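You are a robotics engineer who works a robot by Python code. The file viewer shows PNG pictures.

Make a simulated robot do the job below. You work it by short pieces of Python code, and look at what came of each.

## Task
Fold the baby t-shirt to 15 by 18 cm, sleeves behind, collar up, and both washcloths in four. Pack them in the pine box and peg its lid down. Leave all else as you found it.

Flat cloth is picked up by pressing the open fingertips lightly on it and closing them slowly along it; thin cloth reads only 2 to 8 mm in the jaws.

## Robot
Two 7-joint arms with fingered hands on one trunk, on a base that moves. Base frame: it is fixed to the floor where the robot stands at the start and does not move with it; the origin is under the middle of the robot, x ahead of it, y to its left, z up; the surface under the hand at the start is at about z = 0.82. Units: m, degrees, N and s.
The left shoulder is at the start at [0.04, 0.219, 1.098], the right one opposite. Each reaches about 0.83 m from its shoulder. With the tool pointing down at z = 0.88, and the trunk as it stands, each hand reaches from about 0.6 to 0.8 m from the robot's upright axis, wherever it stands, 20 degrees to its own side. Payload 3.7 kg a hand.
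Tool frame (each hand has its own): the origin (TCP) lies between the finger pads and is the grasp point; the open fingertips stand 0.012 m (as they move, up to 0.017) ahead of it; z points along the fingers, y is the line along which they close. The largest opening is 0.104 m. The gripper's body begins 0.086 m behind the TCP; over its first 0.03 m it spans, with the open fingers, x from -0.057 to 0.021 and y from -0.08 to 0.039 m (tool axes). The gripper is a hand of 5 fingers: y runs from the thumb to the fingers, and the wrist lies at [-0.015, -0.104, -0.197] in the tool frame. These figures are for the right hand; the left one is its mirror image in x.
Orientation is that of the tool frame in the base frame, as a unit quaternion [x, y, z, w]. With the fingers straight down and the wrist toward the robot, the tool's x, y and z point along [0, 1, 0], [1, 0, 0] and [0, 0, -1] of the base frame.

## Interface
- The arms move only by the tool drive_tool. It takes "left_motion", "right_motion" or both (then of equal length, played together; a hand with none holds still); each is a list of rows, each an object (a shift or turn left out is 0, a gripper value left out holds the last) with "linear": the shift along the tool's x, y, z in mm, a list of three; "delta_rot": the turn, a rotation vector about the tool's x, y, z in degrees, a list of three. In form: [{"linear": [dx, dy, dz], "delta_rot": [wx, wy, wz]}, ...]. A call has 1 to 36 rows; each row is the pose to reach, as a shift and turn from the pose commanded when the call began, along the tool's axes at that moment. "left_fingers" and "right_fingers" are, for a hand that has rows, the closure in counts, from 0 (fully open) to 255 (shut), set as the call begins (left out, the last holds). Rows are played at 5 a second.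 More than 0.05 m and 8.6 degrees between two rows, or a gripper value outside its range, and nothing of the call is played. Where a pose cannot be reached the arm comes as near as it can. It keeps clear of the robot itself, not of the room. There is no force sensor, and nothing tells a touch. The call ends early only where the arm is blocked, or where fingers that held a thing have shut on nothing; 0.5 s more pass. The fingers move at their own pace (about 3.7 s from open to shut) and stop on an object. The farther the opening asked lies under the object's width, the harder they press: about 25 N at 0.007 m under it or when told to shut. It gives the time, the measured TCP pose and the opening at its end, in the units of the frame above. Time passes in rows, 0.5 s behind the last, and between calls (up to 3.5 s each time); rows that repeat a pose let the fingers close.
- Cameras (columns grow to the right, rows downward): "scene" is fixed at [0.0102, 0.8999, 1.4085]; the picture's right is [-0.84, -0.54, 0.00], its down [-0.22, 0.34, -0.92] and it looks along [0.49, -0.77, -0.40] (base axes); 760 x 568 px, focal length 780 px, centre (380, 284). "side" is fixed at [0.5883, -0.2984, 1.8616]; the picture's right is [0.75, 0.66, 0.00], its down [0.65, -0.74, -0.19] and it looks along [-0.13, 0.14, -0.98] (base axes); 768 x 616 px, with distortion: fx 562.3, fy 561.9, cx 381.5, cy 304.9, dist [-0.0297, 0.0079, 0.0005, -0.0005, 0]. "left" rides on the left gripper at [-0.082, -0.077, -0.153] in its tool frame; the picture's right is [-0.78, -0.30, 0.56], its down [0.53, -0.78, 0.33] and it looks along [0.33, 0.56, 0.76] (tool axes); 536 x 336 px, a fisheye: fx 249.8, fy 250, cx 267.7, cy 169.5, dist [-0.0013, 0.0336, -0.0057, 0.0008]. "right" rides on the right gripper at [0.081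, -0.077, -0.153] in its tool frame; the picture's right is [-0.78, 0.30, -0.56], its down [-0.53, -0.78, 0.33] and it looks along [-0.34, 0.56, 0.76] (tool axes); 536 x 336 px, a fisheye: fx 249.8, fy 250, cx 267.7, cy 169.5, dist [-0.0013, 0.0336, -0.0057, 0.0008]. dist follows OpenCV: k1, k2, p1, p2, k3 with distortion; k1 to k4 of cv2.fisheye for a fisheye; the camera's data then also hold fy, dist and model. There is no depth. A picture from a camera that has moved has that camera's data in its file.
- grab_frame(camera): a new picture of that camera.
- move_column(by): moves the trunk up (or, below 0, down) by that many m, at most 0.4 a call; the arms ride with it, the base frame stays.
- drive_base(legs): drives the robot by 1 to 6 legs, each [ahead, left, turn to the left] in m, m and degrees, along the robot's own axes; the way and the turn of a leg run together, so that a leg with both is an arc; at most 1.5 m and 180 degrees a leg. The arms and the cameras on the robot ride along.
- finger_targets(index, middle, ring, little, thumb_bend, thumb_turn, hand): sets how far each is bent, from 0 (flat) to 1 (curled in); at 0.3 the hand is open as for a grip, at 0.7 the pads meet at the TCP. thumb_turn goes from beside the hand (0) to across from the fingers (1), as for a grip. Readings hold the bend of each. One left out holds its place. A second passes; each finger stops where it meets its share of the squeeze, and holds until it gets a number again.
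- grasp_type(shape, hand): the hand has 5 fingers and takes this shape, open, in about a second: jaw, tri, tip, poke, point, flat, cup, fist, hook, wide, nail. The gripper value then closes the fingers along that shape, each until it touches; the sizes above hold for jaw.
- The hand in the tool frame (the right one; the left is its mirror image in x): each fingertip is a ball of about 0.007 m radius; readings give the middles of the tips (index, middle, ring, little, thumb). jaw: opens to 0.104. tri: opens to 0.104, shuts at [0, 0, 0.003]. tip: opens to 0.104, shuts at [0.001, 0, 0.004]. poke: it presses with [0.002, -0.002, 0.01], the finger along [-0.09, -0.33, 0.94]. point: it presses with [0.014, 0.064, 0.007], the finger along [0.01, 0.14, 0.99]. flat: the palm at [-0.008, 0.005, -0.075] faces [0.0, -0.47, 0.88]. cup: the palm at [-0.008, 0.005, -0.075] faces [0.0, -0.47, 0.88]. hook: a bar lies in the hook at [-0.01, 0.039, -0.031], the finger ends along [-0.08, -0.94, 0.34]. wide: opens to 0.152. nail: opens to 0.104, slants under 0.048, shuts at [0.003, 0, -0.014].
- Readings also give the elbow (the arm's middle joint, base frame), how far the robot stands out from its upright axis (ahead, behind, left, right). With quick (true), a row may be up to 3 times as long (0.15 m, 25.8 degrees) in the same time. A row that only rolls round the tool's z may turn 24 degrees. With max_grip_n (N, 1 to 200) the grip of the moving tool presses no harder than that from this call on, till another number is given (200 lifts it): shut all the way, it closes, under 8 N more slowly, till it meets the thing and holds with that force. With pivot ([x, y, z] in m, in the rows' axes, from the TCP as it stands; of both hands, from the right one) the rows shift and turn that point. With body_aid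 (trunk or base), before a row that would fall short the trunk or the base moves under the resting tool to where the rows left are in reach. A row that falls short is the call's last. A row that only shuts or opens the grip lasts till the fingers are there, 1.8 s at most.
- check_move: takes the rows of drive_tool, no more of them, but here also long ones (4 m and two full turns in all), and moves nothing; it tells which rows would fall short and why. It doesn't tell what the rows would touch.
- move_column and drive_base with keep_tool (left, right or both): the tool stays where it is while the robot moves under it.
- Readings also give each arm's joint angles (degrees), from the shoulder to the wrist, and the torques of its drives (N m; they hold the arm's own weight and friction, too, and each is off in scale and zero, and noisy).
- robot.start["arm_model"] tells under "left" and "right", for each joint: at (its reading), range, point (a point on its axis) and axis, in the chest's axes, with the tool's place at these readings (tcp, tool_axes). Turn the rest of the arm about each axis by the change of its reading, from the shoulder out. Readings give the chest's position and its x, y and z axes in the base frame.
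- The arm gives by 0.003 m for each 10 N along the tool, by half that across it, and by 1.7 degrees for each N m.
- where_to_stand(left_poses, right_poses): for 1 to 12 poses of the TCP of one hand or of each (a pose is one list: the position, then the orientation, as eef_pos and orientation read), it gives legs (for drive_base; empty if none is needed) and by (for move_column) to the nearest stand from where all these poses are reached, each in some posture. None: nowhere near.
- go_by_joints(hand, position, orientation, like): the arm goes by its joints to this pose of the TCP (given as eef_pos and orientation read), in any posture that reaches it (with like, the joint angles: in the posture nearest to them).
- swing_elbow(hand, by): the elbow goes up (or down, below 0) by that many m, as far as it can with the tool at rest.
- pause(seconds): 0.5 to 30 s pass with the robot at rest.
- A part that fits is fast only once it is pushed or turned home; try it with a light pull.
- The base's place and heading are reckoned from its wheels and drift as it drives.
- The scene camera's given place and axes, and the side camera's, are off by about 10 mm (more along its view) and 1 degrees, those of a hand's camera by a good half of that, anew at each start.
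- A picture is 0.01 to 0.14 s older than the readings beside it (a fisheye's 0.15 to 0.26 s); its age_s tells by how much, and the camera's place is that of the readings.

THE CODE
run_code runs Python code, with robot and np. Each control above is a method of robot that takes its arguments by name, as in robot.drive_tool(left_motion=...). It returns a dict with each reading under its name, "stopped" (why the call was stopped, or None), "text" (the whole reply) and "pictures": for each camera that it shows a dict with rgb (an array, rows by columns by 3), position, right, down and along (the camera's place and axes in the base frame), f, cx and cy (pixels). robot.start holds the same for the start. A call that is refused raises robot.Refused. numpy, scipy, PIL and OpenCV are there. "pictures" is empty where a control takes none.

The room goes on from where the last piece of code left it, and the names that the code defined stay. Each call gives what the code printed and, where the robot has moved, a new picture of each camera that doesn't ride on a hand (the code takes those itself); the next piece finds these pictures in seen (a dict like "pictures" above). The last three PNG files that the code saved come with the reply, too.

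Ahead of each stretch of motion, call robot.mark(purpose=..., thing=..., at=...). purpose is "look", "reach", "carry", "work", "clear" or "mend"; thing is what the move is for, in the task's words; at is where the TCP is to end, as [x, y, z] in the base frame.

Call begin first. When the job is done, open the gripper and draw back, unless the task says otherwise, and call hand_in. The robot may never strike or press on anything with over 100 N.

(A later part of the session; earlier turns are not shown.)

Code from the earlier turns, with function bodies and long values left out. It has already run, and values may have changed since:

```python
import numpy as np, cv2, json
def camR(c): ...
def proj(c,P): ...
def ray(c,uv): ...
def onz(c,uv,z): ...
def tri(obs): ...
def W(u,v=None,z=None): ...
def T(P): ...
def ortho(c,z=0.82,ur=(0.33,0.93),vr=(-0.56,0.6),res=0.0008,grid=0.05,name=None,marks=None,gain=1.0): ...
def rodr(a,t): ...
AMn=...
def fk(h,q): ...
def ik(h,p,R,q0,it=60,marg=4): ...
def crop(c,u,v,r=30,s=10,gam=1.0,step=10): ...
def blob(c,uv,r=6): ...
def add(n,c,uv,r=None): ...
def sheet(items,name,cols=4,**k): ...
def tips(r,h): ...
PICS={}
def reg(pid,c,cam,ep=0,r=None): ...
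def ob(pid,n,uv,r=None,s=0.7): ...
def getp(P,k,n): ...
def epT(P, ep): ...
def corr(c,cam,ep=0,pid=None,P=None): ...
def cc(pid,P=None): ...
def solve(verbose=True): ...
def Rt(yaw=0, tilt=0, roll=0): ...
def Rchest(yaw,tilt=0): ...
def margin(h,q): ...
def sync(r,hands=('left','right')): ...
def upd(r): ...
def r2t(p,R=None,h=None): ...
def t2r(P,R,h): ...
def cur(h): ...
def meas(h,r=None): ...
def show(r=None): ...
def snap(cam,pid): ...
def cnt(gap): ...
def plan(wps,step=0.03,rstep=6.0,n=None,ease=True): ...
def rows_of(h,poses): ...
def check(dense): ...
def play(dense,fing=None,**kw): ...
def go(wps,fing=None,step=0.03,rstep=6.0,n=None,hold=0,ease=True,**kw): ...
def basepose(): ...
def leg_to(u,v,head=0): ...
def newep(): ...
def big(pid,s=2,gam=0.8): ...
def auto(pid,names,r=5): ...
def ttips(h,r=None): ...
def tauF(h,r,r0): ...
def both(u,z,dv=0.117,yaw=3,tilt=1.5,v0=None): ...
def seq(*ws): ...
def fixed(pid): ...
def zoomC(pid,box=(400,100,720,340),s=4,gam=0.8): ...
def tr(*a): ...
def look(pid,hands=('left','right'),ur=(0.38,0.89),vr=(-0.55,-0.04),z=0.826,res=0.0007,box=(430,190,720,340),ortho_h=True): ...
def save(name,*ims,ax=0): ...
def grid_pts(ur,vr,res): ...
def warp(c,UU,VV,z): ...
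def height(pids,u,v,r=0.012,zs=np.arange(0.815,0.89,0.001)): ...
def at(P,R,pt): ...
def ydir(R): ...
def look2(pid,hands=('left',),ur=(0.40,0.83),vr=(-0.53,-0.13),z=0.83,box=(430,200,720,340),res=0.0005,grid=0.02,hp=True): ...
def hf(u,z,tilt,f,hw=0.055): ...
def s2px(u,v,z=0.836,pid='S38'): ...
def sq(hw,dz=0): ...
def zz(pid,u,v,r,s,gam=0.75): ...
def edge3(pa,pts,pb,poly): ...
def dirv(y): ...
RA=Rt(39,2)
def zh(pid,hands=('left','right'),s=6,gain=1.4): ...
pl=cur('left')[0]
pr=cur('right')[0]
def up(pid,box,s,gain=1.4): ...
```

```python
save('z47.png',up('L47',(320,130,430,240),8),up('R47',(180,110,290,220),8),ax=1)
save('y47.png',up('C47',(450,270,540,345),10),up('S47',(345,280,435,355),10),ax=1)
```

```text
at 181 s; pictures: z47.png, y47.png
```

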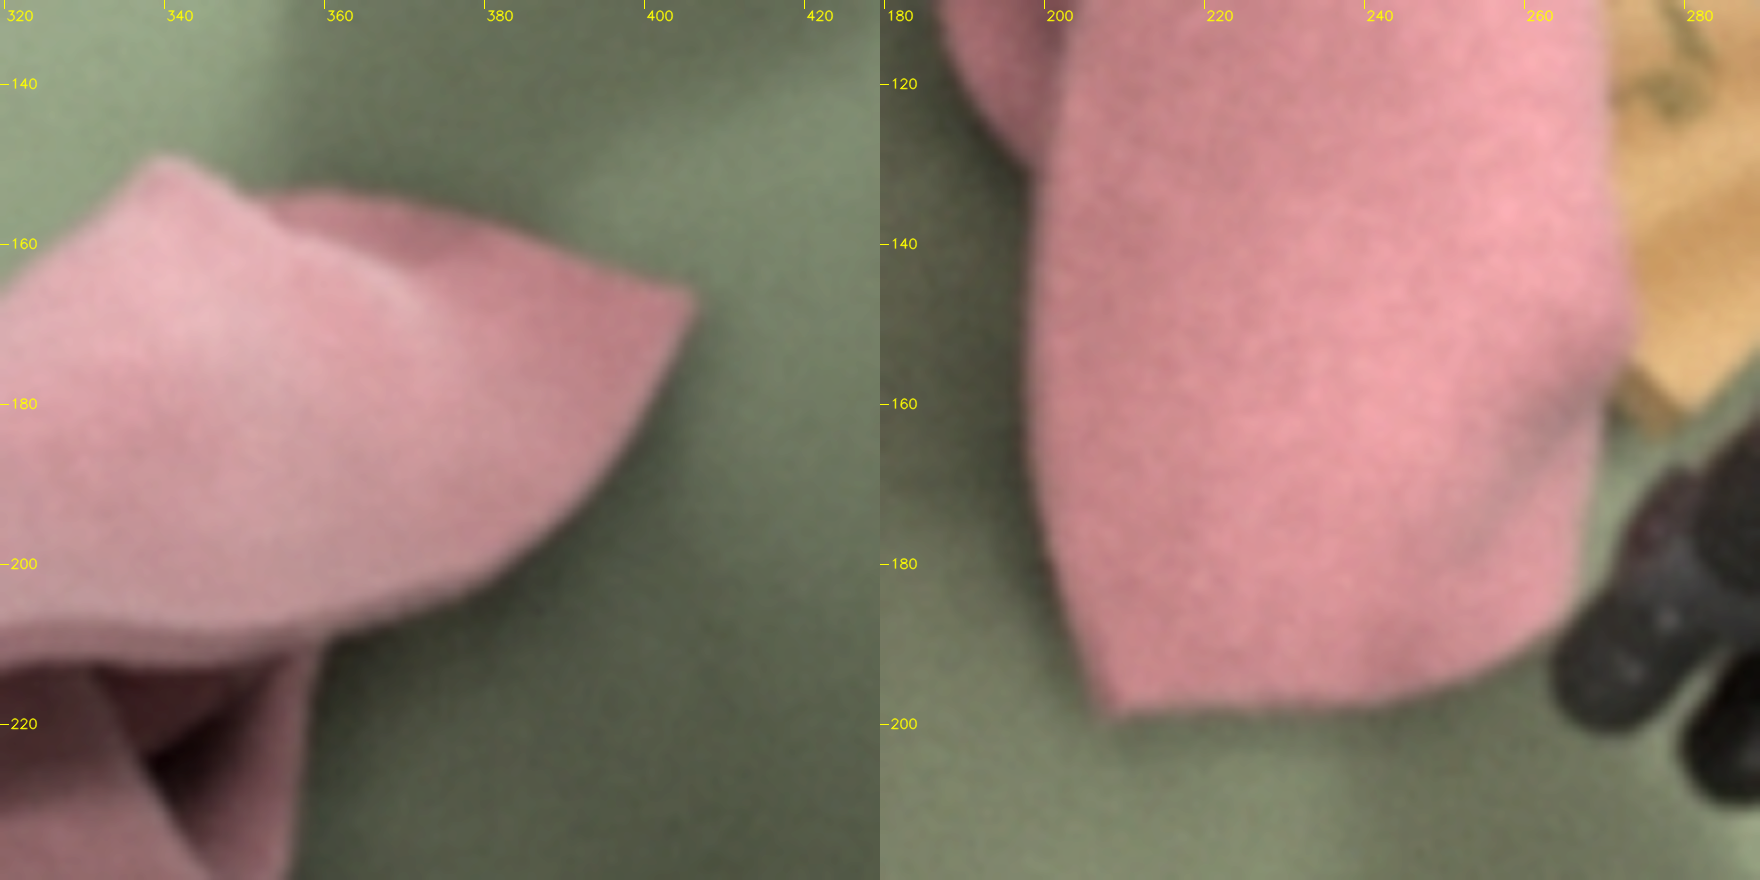

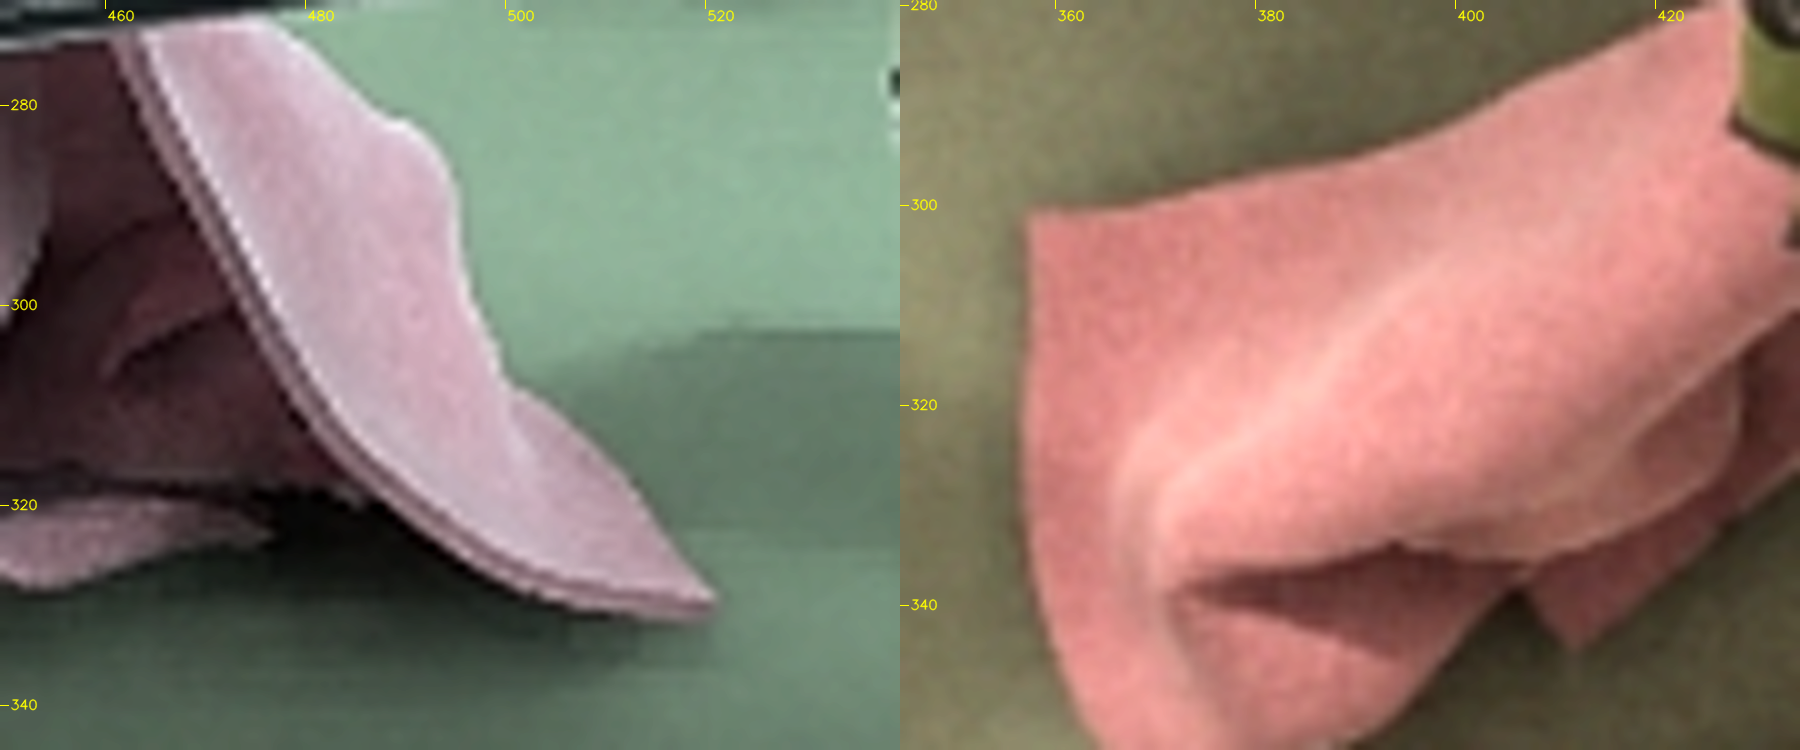

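```python
tr(('S47',(357.3,300.5)),('C47',(521.5,329.5)))
tr(('S47',(357.3,300.5)),('R47',(208,198.8)))
tr(('S47',(357.3,300.5)),('L47',(406.8,166)))
tr(('R47',(208,198.8)),('C47',(521.5,329.5)))
pts=[(357.3,300.5),(365,300),(372,299),(378,297),(385,295.8),(392,294),(400,291),(408,286.8)]
print(edge3('S47',pts,'C47',[(521,331),(515,331.3),(508,330.5),(500,328),(493,323.5),(486,318),(480,312),(474,301),(468,290)]))
print(edge3('S47',pts,'L47',[(406.8,166),(403,175),(398,185),(392,193.5),(380,203.5),(360,209.5),(340,213)]))
print(edge3('S47',pts,'R47',[(208,198.8),(204,190),(200.5,178),(198,165),(197.7,152),(198.5,132),(201,115)]))
print(AMn['right']['rng'])
```

```text
[ 0.4526 -0.0434  0.8257] [[0.1, 0.0], [0.1, -0.0]]
[ 0.4521 -0.044   0.8234] [[-0.3, 0.2], [-0.5, -0.5]]
[ 0.4532 -0.0442  0.8329] [[-0.4, -0.2], [-0.5, 0.4]]
[ 0.453  -0.0446  0.8241] [[0.7, -0.8], [0.4, 0.5]]
[[ 0.452  -0.0434  0.823 ]
 [ 0.4584 -0.0303  0.8245]
 [ 0.4638 -0.0182  0.8285]
 [ 0.4668 -0.007   0.834 ]
 [ 0.4729  0.0046  0.844 ]
 [ 0.4781  0.0163  0.8555]
 [ 0.4835  0.0296  0.874 ]
 [ 0.4838  0.0458  0.875 ]]
[[ 0.4536 -0.0437  0.831 ]
 [ 0.4597 -0.0307  0.8315]
 [ 0.465  -0.0186  0.835 ]
 [ 0.4686 -0.0077  0.8435]
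 [ 0.4744  0.0038  0.8525]
 [ 0.4797  0.0154  0.8645]
 [ 0.4836  0.0295  0.875 ]
 [ 0.4838  0.0458  0.875 ]]
[[ 0.4522 -0.0434  0.824 ]
 [ 0.4586 -0.0304  0.8255]
 [ 0.464  -0.0182  0.8295]
 [ 0.4676 -0.0073  0.838 ]
 [ 0.4736  0.0043  0.848 ]
 [ 0.479   0.0158  0.8605]
 [ 0.4825  0.0303  0.8685]
 [ 0.4825  0.0468  0.8675]]
[[ -66.  170.]
 [ -23.  147.]
 [-147.  147.]
 [   2.  144.]
 [-164.  164.]
 [-115.  115.]
 [-172.  172.]]
at 181 s; pictures: none, as the robot has not moved
```

```python
for uv in [(357,315),(357,330),(360,345),(365,355)]: print(T(onz(cc('S47'),np.array(uv,float),0.825)))
tr(('S47',(368,336)),('L47',(340,149)),('C47',(492,284)))
th=np.array([0.466,-0.0385]); yawA=-4; gA=th+dirv(yawA)*0.024; RA=Rt(yawA,5)
wp={'right':[((0.465,-0.055,0.885),Rt(8,12)),((gA[0]-0.004,gA[1]-0.002,0.862),Rt(yawA,6)),((*gA,0.832),RA)]}
d=plan(wp,0.025,7); print(len(d['right']),check(d))
```

```text
[ 0.4764 -0.0569  0.825 ]
[ 0.5013 -0.0703  0.825 ]
[ 0.5286 -0.0786  0.825 ]
[ 0.5493 -0.0793  0.825 ]
[ 0.5311 -0.0572  0.8779] [[1.9, 1.1], [0.9, 1.0], [2.4, -0.9]]
8 every row is in reach
right fingertips at the last pose, as now bent (base frame): [[0.472, -0.2, 0.828], [0.466, -0.217, 0.828], [0.46, -0.232, 0.832], [0.455, -0.246, 0.844], [0.425, -0.186, 0.824]]
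at 181 s; pictures: scene, side
```

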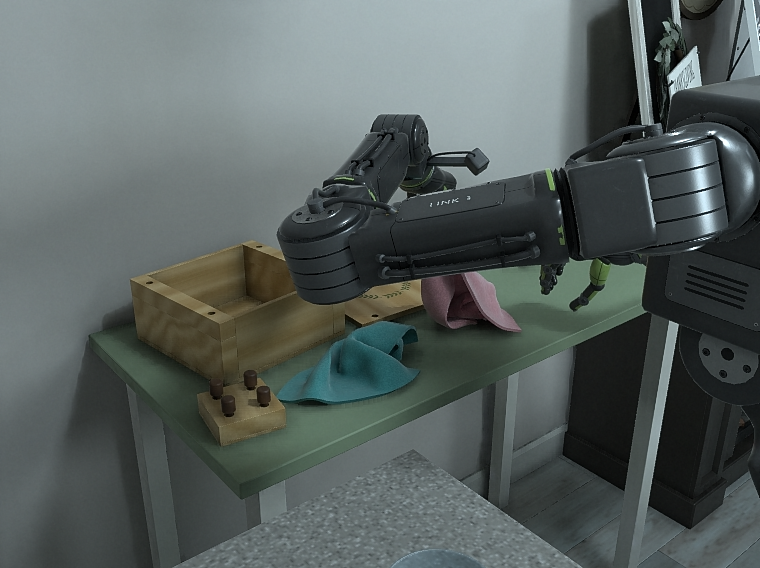

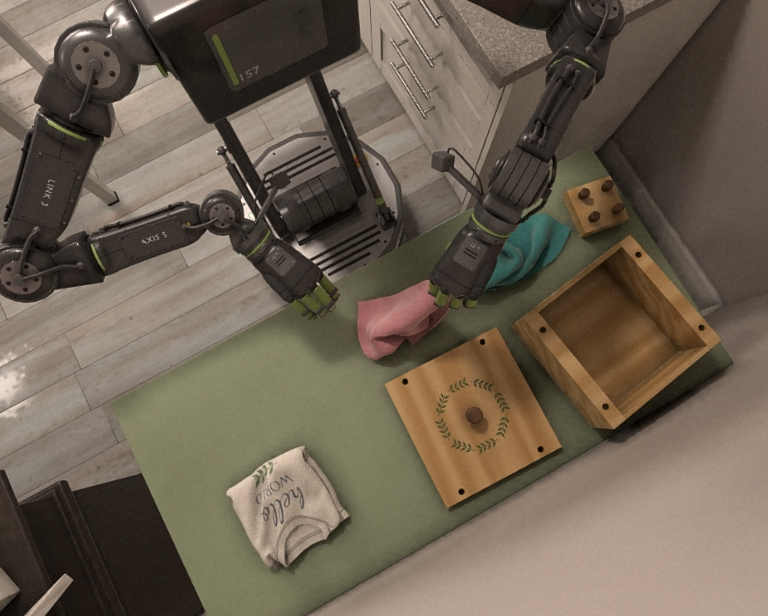

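```python
thp=(0,-0.0245,0.0035); th=np.array([0.4665,-0.0385]); yawA=-12
wp={'right':[at((0.445,-0.05,0.865),Rt(0,27),thp),at((0.462,-0.039,0.842),Rt(yawA+3,28),thp),at((*th,0.8265),Rt(yawA,26),thp)]}
d=plan(wp,0.02,7); 
wp2=[at((*th,0.8265),Rt(yawA,t),thp) for t in (21,15,9,5)]
d['right']+=wp2
print(len(d['right']),check(d))
```

```text
12 every row is in reach
right fingertips at the last pose, as now bent (base frame): [[0.471, -0.207, 0.828], [0.462, -0.223, 0.828], [0.454, -0.236, 0.832], [0.447, -0.249, 0.844], [0.426, -0.187, 0.824]]
at 181 s; pictures: scene, side
```

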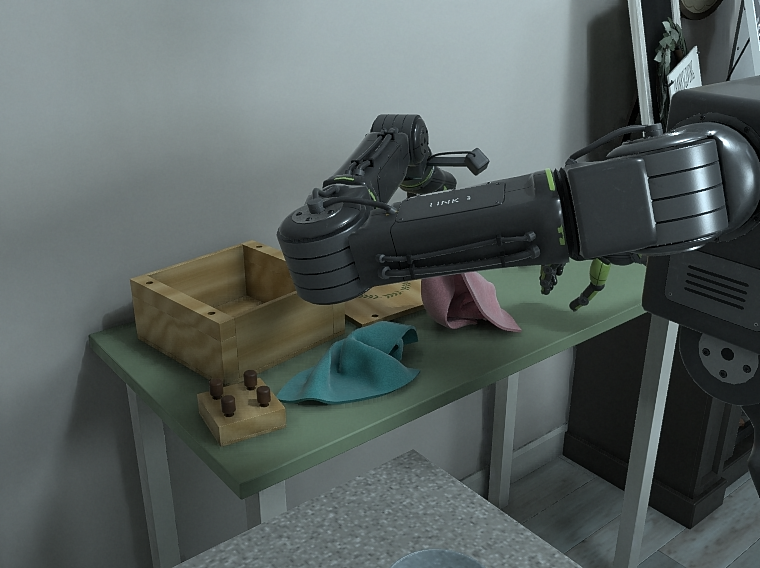

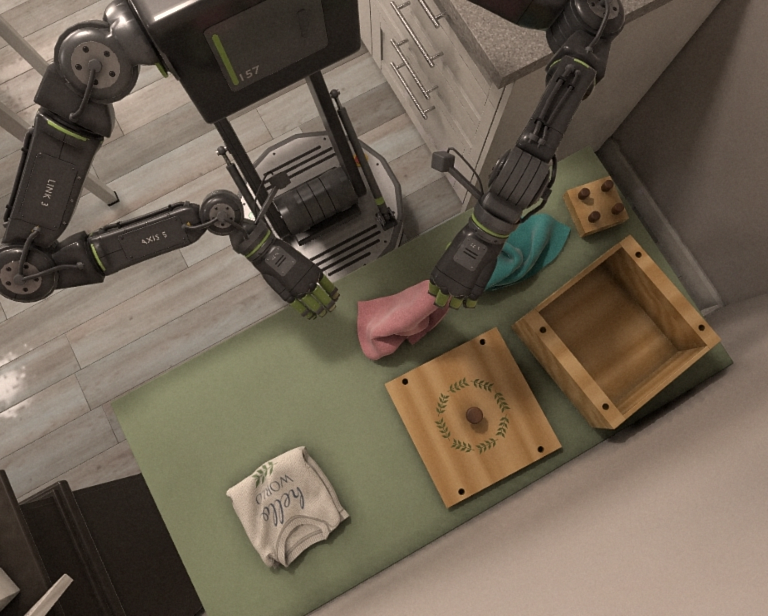

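```python
robot.mark(purpose='mend',thing='pink washcloth',at=W(*d['right'][-1][0]).tolist())
r=play(d); show(); print(ttips('right'))
fixed('48'); snap('left','L48'); snap('right','R48')
save('h48.png',up('L48',(300,100,460,250),6),up('R48',(186,140,346,290),6),ax=1); save('c48.png',zoomC('48',(420,250,580,350),8))
```

```text
t 183.7 stopped None chest [0.0359, 0.0006, 1.1978] base [0.0308, -0.0009, -19.1]
left at [0.5299 0.0747 0.995 ] cmd [0.53  0.075 0.995] gap 0.0 q [71.0, 44.0, -69.0, 105.0, 82.0, -54.0, -5.0] tau [13.16, 0.49, 8.29, 1.57, -0.03, 0.88, 0.19]
right at [ 0.4924 -0.0436  0.8362] cmd [ 0.4901 -0.0435  0.8321] gap 0.0345 q [42.0, 22.0, -71.0, 110.0, 5.0, -97.0, 81.0] tau [7.81, -0.12, 0.98, 1.76, 0.82, -0.32, -0.15]
[[ 0.5174 -0.0431  0.8349]
 [ 0.5138 -0.0603  0.8345]
 [ 0.511  -0.0767  0.8384]
 [ 0.5086 -0.0914  0.8507]
 [ 0.4688 -0.0379  0.8315]]
at 184 s; pictures: scene, side, h48.png, c48.png
```

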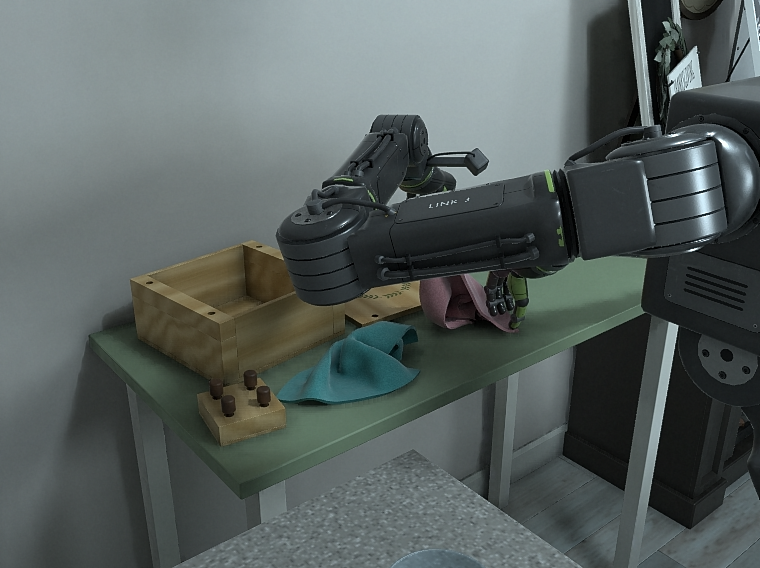

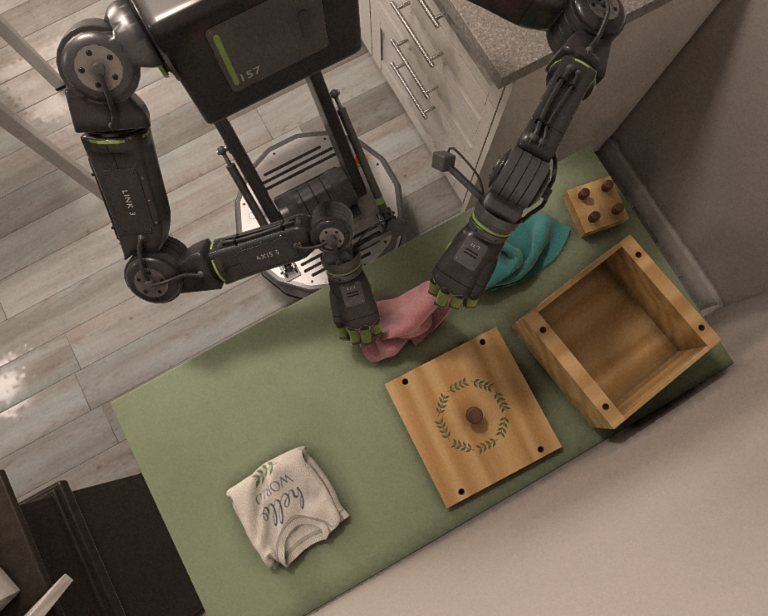

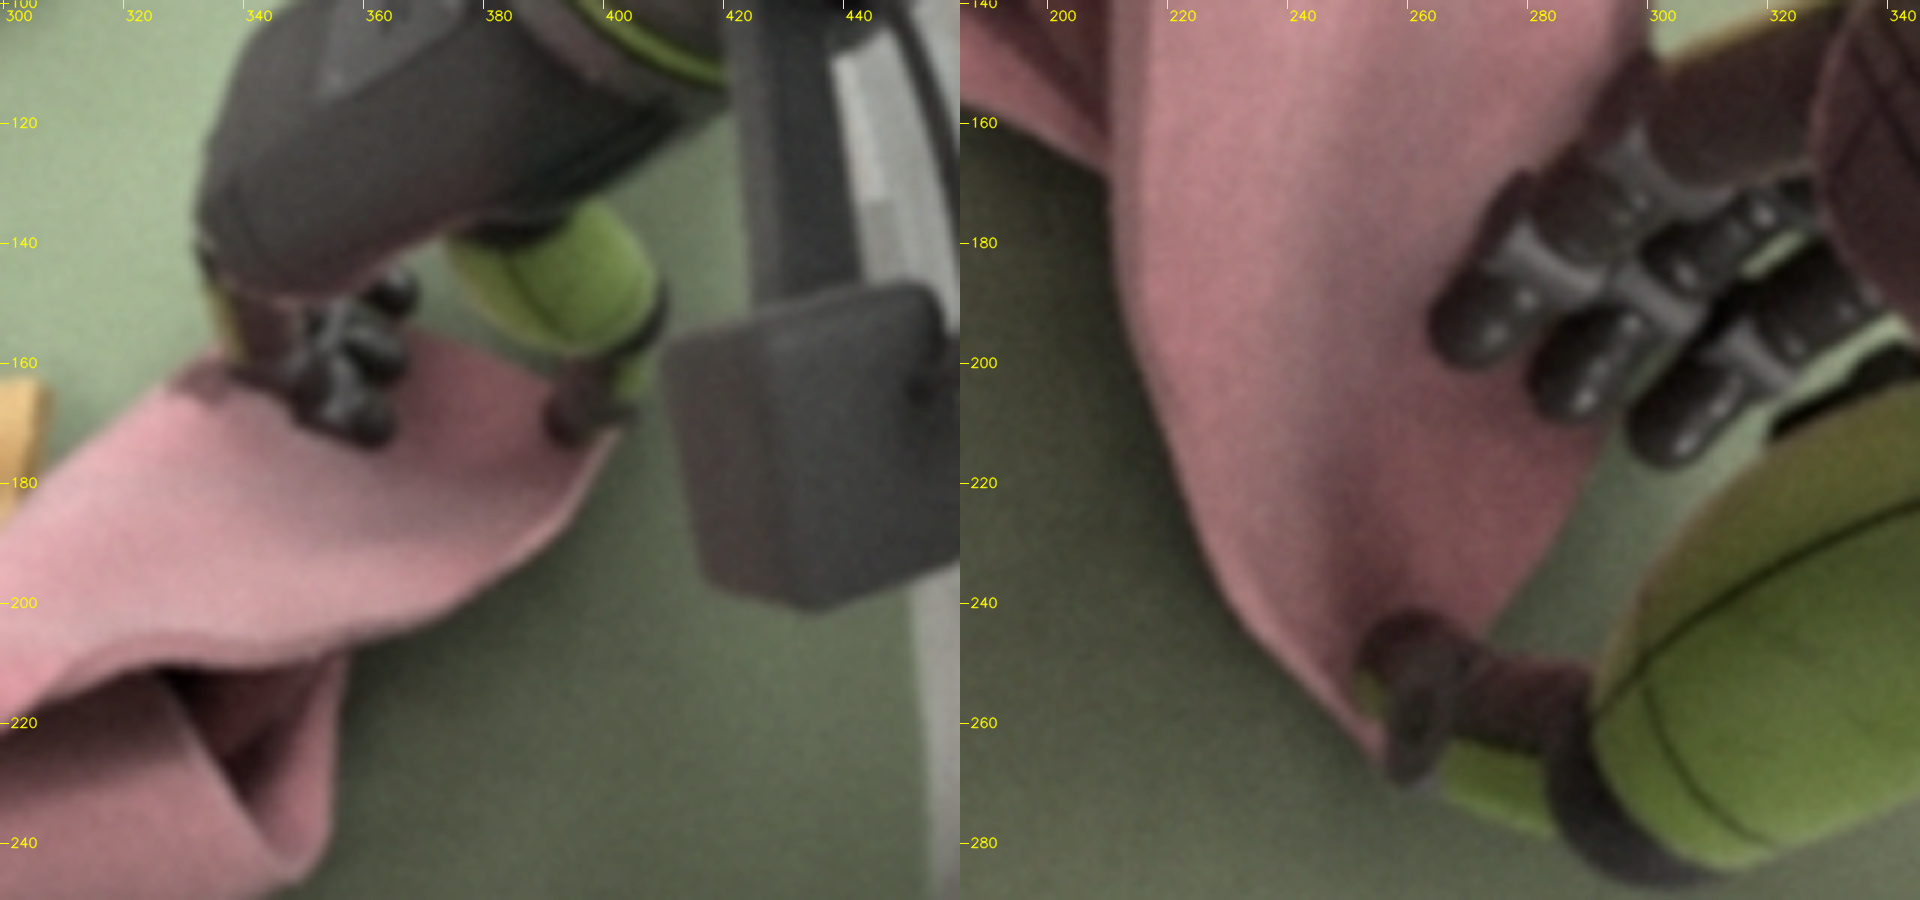

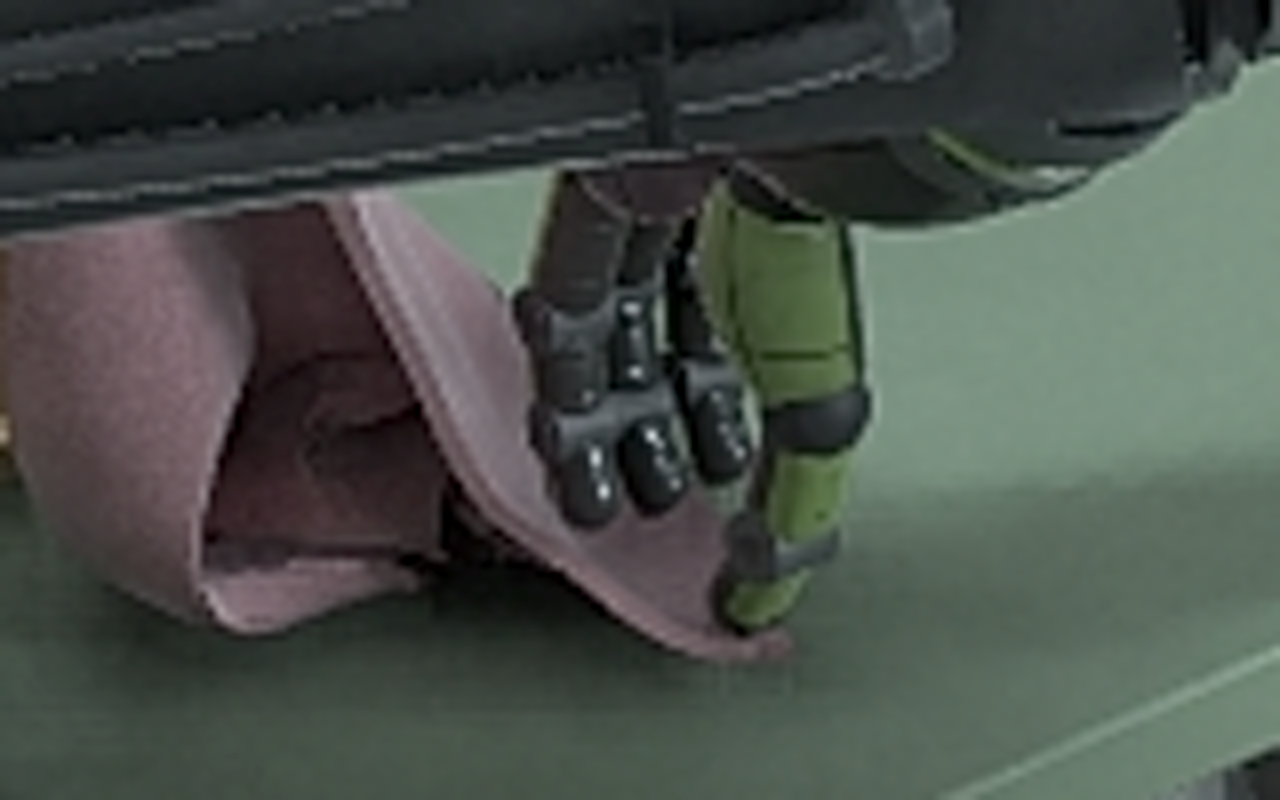

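```python
p=cur('right')[0]
r=go({'right':[((p[0],p[1],0.8308),Rt(yawA,0.5))]},n=1)
r=go({'right':[((*(p[:2]-dirv(yawA)*0.008),0.831),Rt(yawA,0.5))]},fing={'right':255},n=5,hold=2); show(); print(ttips('right'))
fixed('49'); snap('left','L49'); snap('right','R49')
save('h49.png',up('L49',(300,100,460,250),6),up('R49',(186,140,346,290),6),ax=1); save('c49.png',zoomC('49',(420,250,580,350),8))
```

```text
t 187.8 stopped None chest [0.036, 0.0007, 1.1976] base [0.0308, -0.0009, -19.1]
left at [0.5298 0.0748 0.9951] cmd [0.53  0.075 0.995] gap 0.0 q [71.0, 44.0, -69.0, 105.0, 82.0, -54.0, -5.0] tau [13.27, 0.56, 8.36, 1.12, -0.04, 0.91, 0.17]
right at [ 0.4847 -0.0415  0.8356] cmd [ 0.4822 -0.0418  0.831 ] gap 0.0 q [43.0, 22.0, -70.0, 110.0, 10.0, -97.0, 81.0] tau [8.1, -0.21, 0.91, 1.52, 0.69, -0.46, -0.2]
[[ 0.4914 -0.0365  0.8308]
 [ 0.4848 -0.0549  0.8316]
 [ 0.479  -0.0687  0.8352]
 [ 0.4769 -0.0843  0.848 ]
 [ 0.4778 -0.0411  0.8312]]
at 188 s; pictures: scene, side, h49.png, c49.png
```

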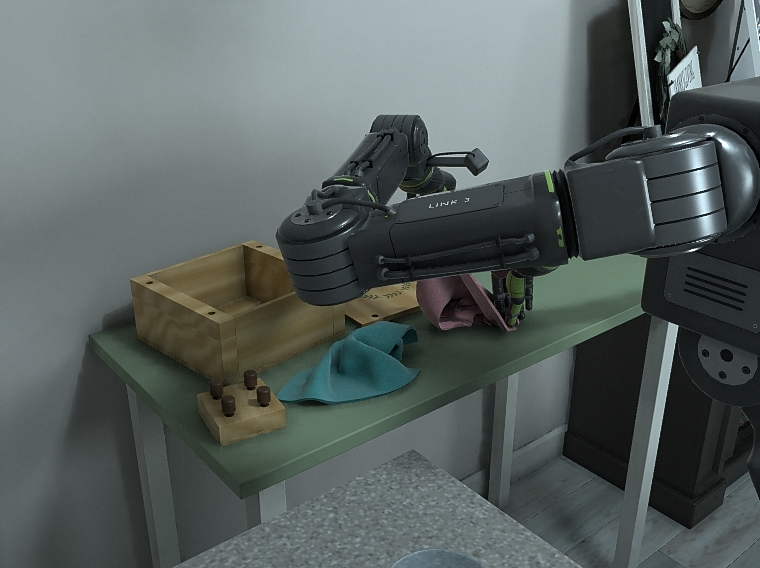

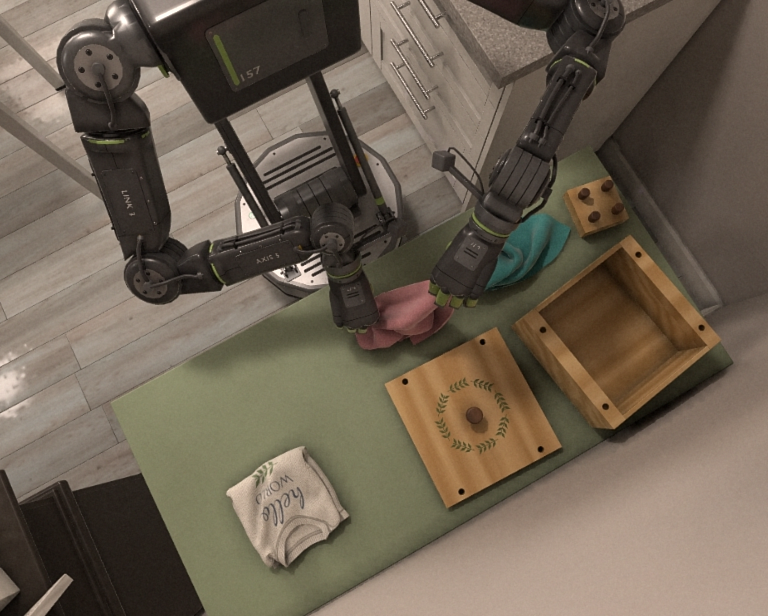

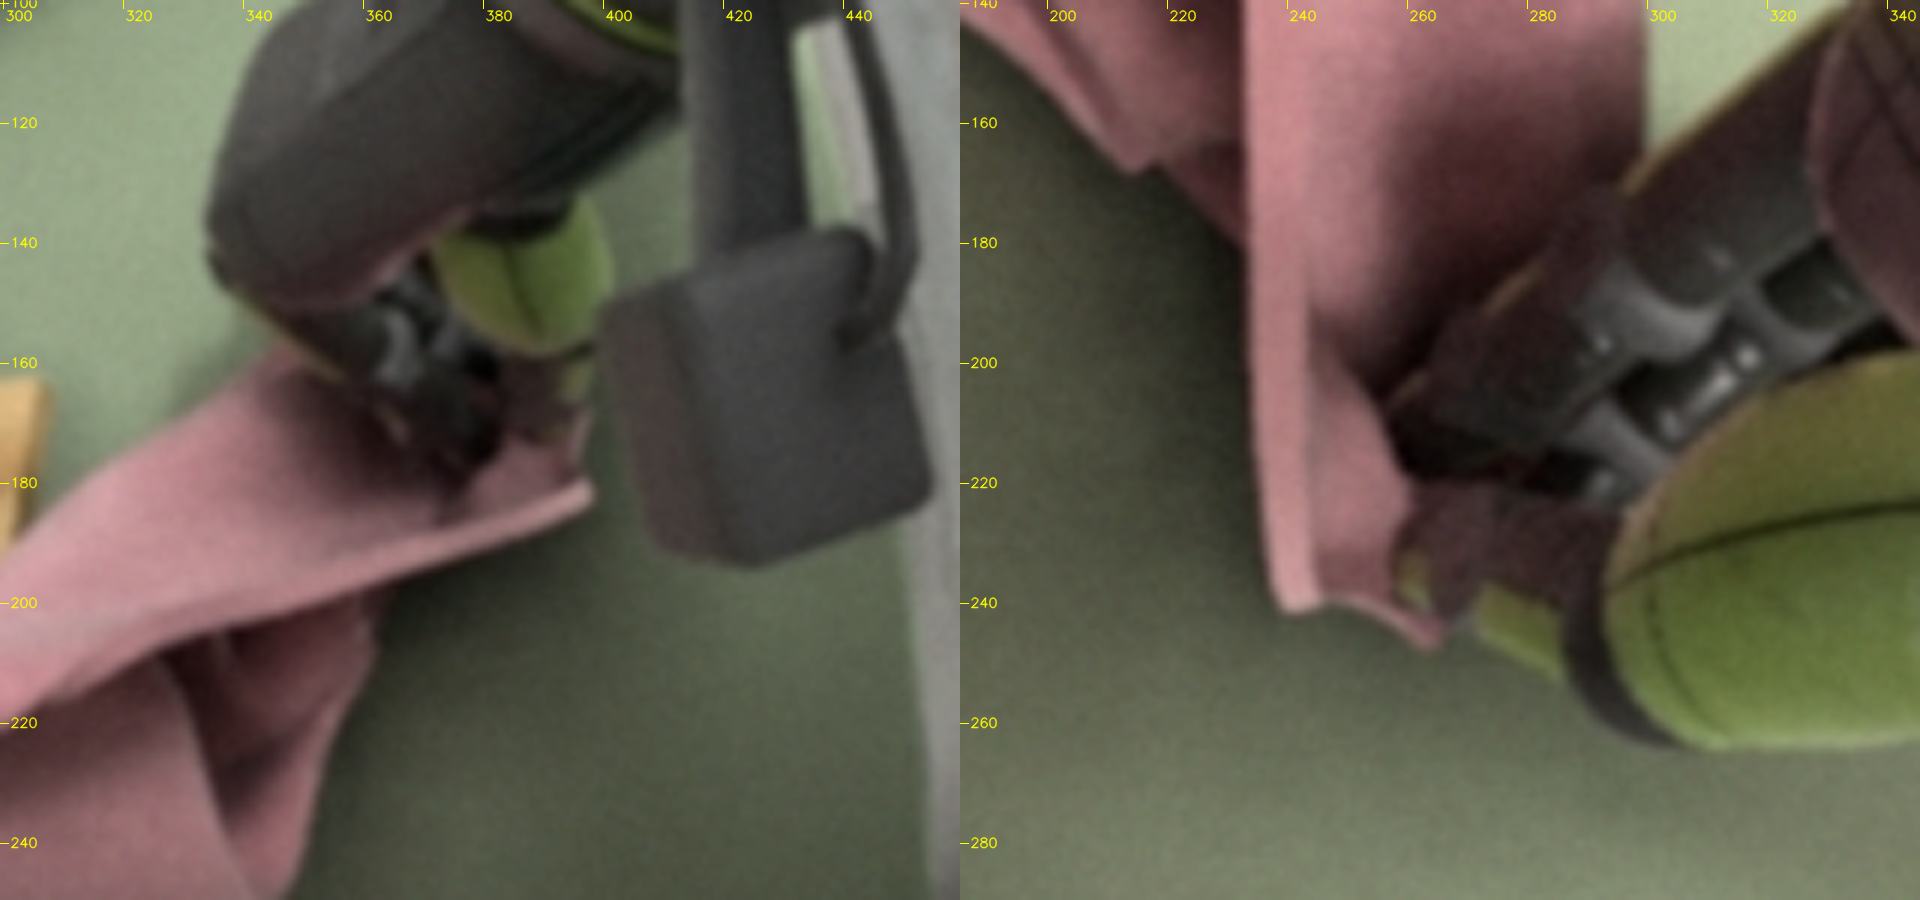

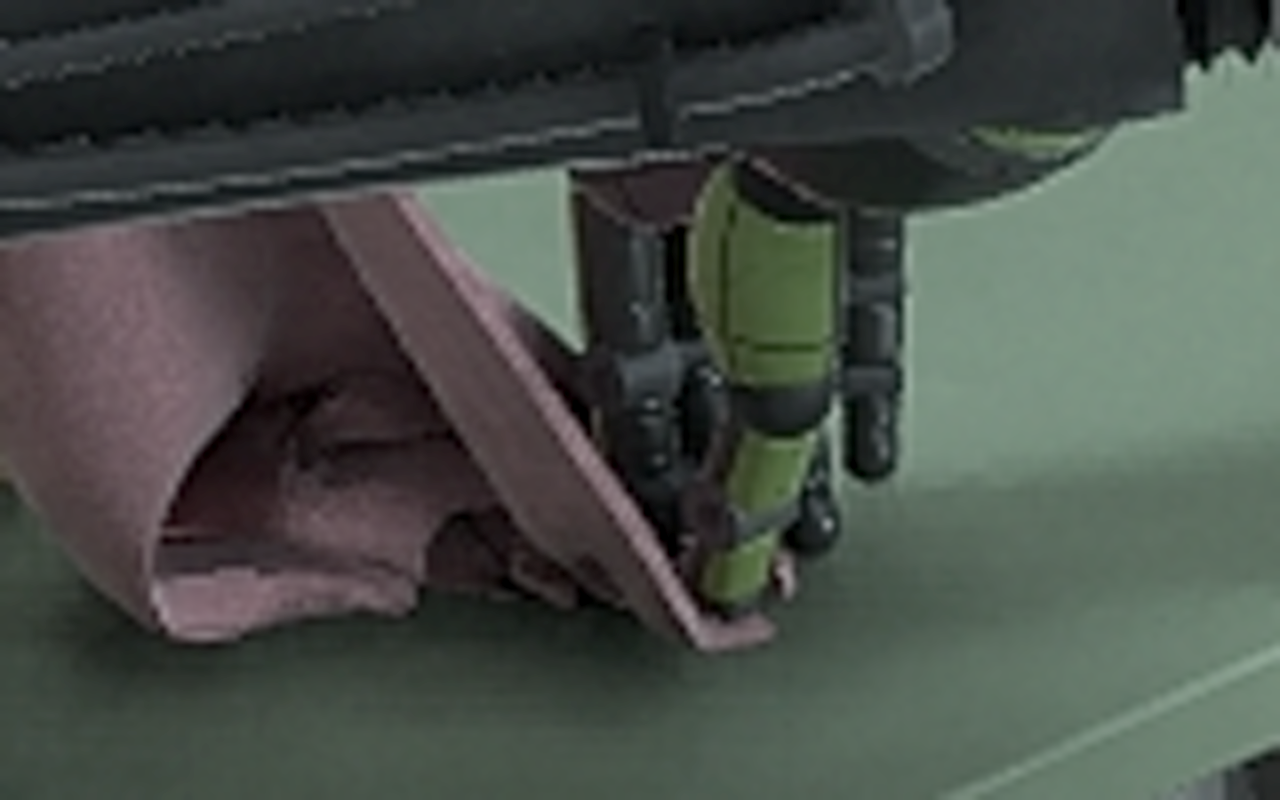

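```python
robot.mark(purpose='work',thing='pink washcloth',at=W(0.45,-0.17,1.08).tolist())
p=cur('right')[0]
r=go({'right':[((p[0],p[1]-0.006,0.875),Rt(-4,3))]},n=4); show()
fixed('50'); snap('left','L50'); snap('right','R50')
save('h50.png',up('L50',(300,70,460,220),6),up('R50',(186,140,346,290),6),ax=1); save('c50.png',zoomC('50',(420,250,580,350),8))
```

```text
t 189.6 stopped None chest [0.0363, 0.0003, 1.1976] base [0.0308, -0.0009, -19.1]
left at [0.53   0.0747 0.9952] cmd [0.53  0.075 0.995] gap 0.0 q [71.0, 44.0, -69.0, 105.0, 82.0, -54.0, -5.0] tau [12.92, -0.41, 7.9, 1.37, -0.02, 0.85, 0.17]
right at [ 0.483  -0.0485  0.8743] cmd [ 0.4822 -0.0478  0.875 ] gap 0.0 q [46.0, 26.0, -68.0, 117.0, 14.0, -97.0, 74.0] tau [11.78, 0.31, 3.4, 2.69, -0.57, 0.17, -0.08]
at 190 s; pictures: scene, side, h50.png, c50.png
```

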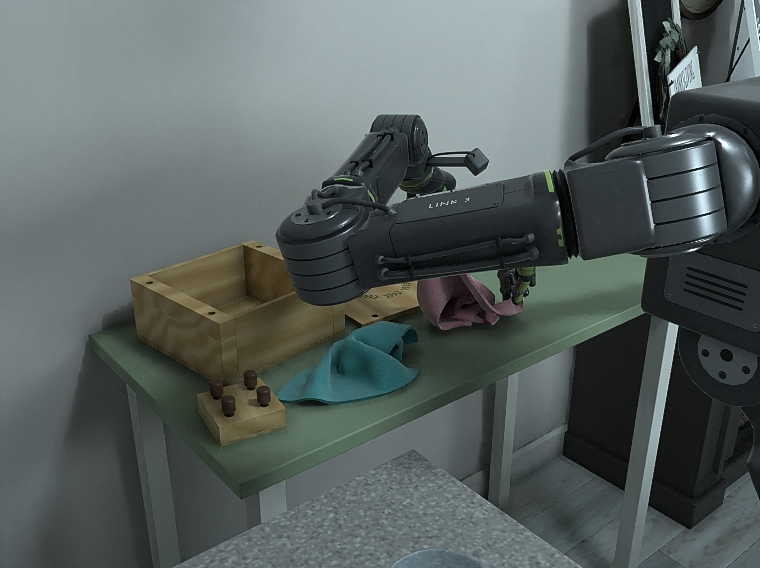

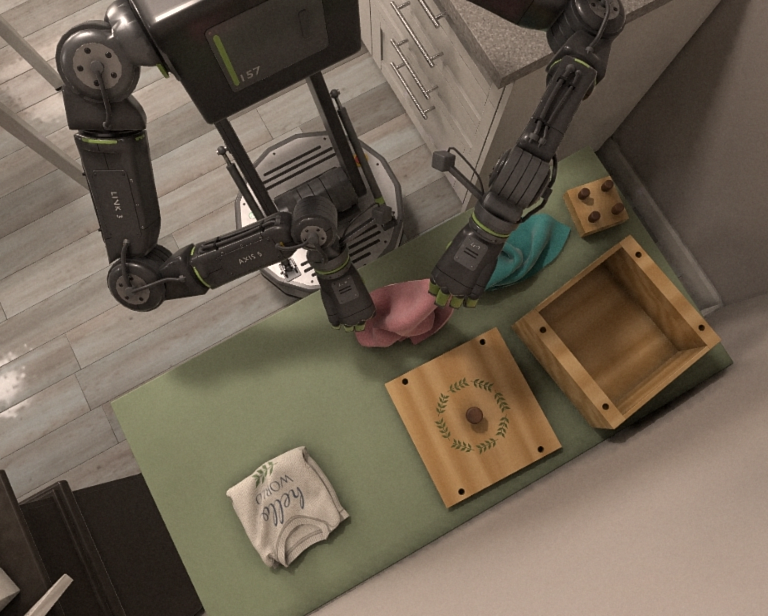

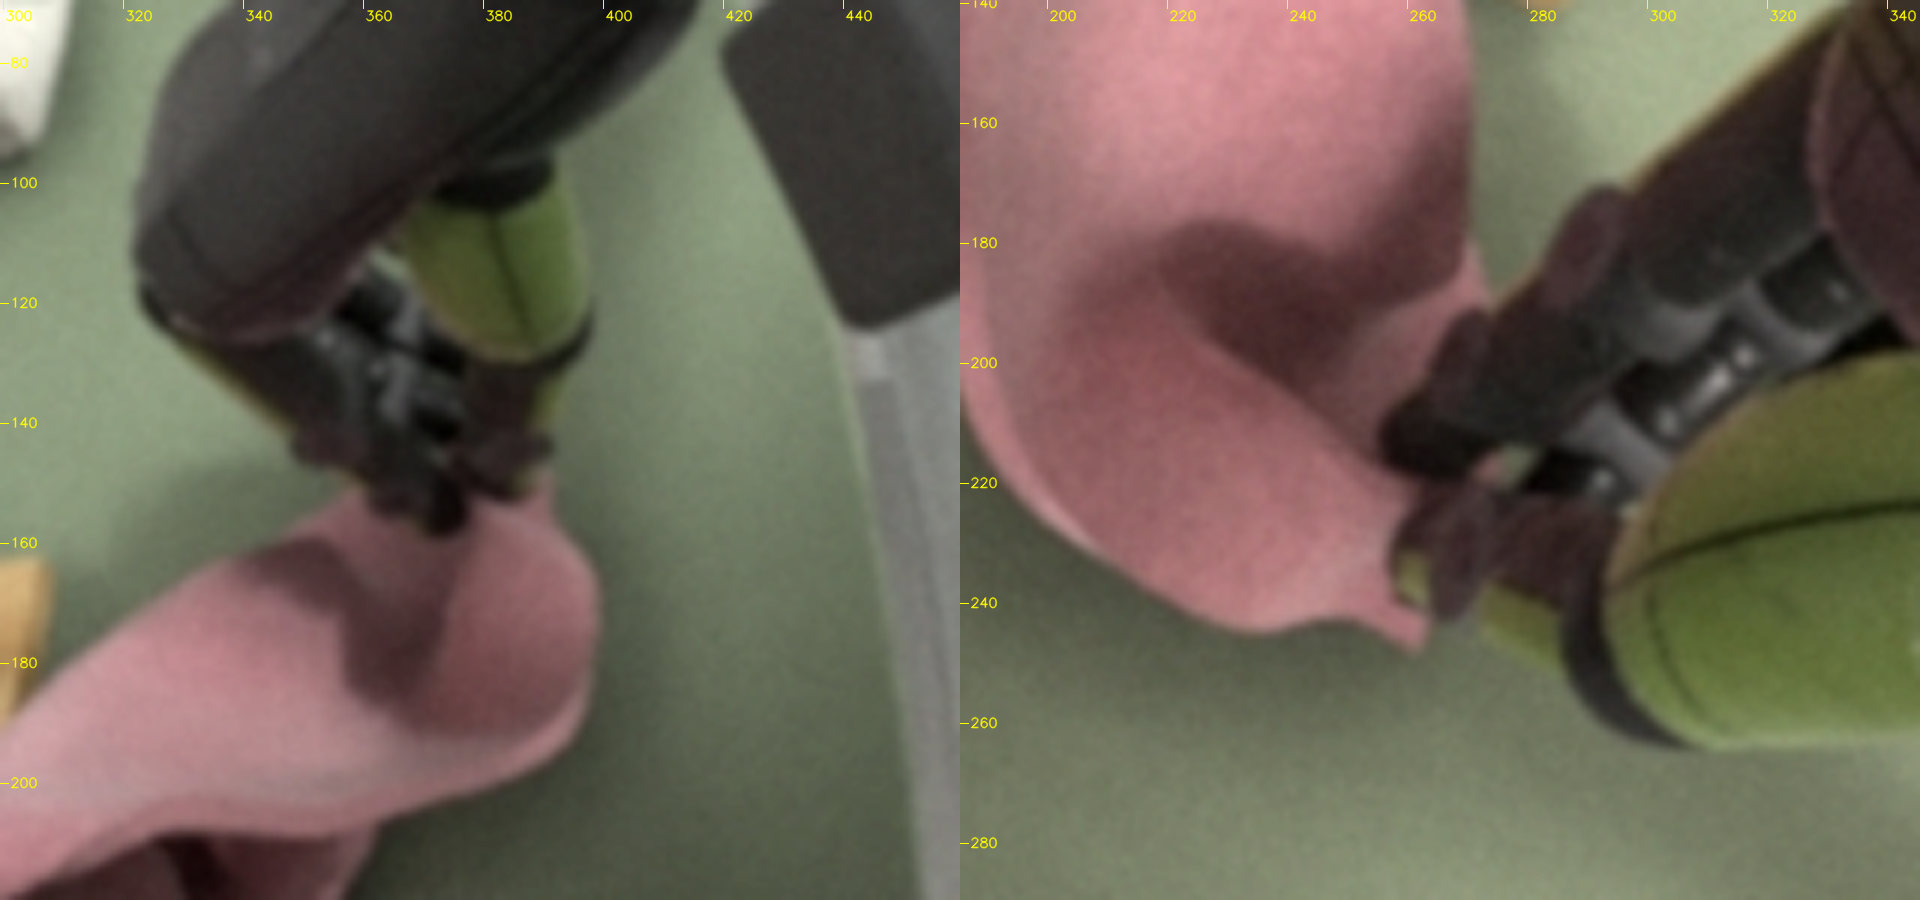

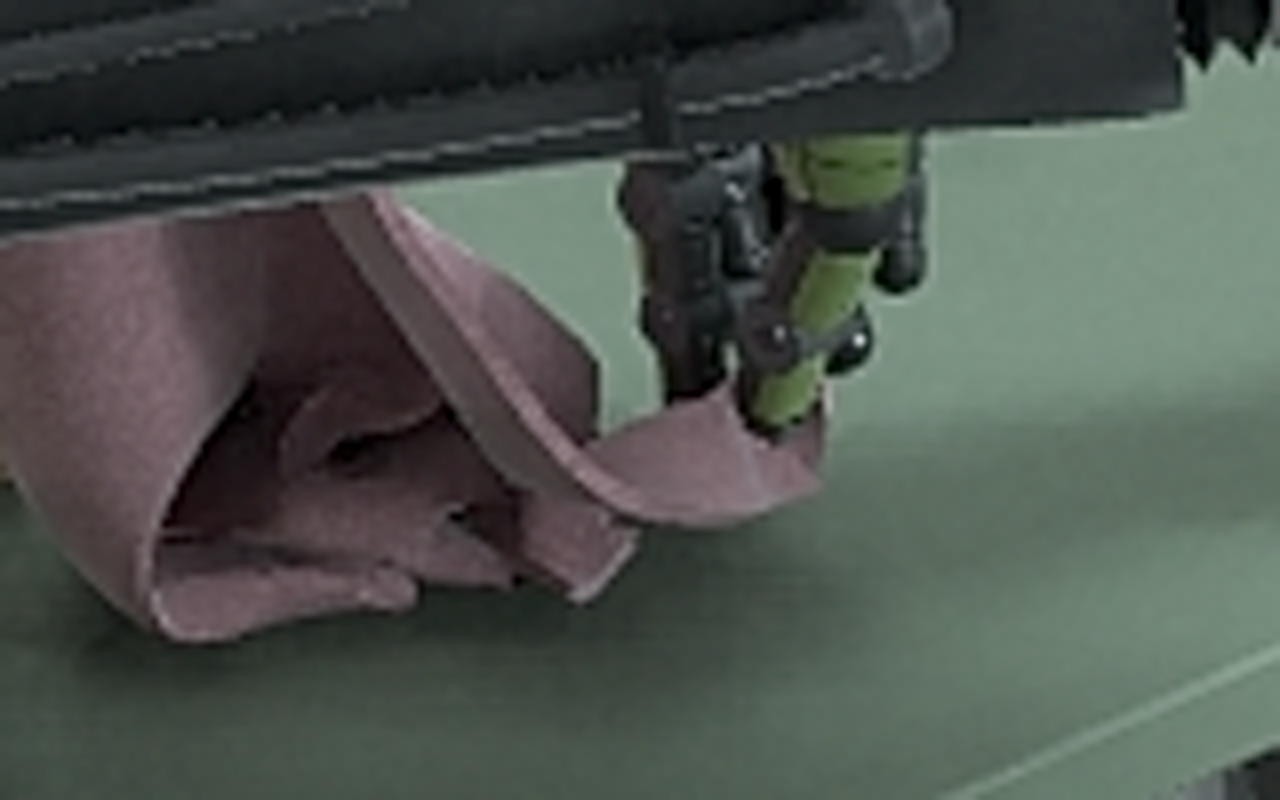

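```python
wp={'left':[((0.50,0.05,1.03),Rt(-45,14)),((0.47,0.015,1.09),Rt(-24,20))],'right':[((0.485,-0.115,0.985),Rt(10,10)),((0.47,-0.182,1.09),Rt(18,20))]}
d=plan(wp,0.028,7); print(len(d['left']),[round(float(np.linalg.norm(a[0]-b[0])),3) for a,b in zip(d['left'],d['right'])]); t=check(d); print(t[:300])
if t.startswith('every'):
    r=play(d); show()
    fixed('51'); snap('left','L51'); snap('right','R51')
    save('h51.png',big('L51'),big('R51')); save('c51.png',zoomC('51',(400,130,620,350),5))
```

```text
12 [0.176, 0.172, 0.169, 0.168, 0.169, 0.171, 0.175, 0.18, 0.185, 0.191, 0.195, 0.197]
every row is in reach
left fingertips at the last pose, as now bent (base frame): [[0.45, -0.147, 1.091], [0.457, -0.135, 1.09], [0.463, -0.119, 1.091], [0.473, -0.106, 1.105], [0.442, -0.133, 1.086]]
right fingertips at the last pose, as now bent (base frame): [[0.39, -0.318, 1.085], [0.385, -0.337
t 193.2 stopped None chest [0.0352, -0.0012, 1.1986] base [0.0308, -0.0009, -19.1]
left at [0.4703 0.0131 1.0899] cmd [0.47  0.015 1.09 ] gap 0.0 q [77.0, 29.0, -68.0, 132.0, 38.0, -90.0, 66.0] tau [11.47, -1.18, 6.91, 0.01, -1.02, 0.39, 0.15]
right at [ 0.4697 -0.1837  1.089 ] cmd [ 0.47  -0.182  1.09 ] gap 0.0 q [56.0, 67.0, -41.0, 140.0, 51.0, -72.0, 50.0] tau [8.48, 4.3, 3.88, -0.83, -0.63, 0.65, -0.02]
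at 193 s; pictures: scene, side, h51.png, c51.png
```

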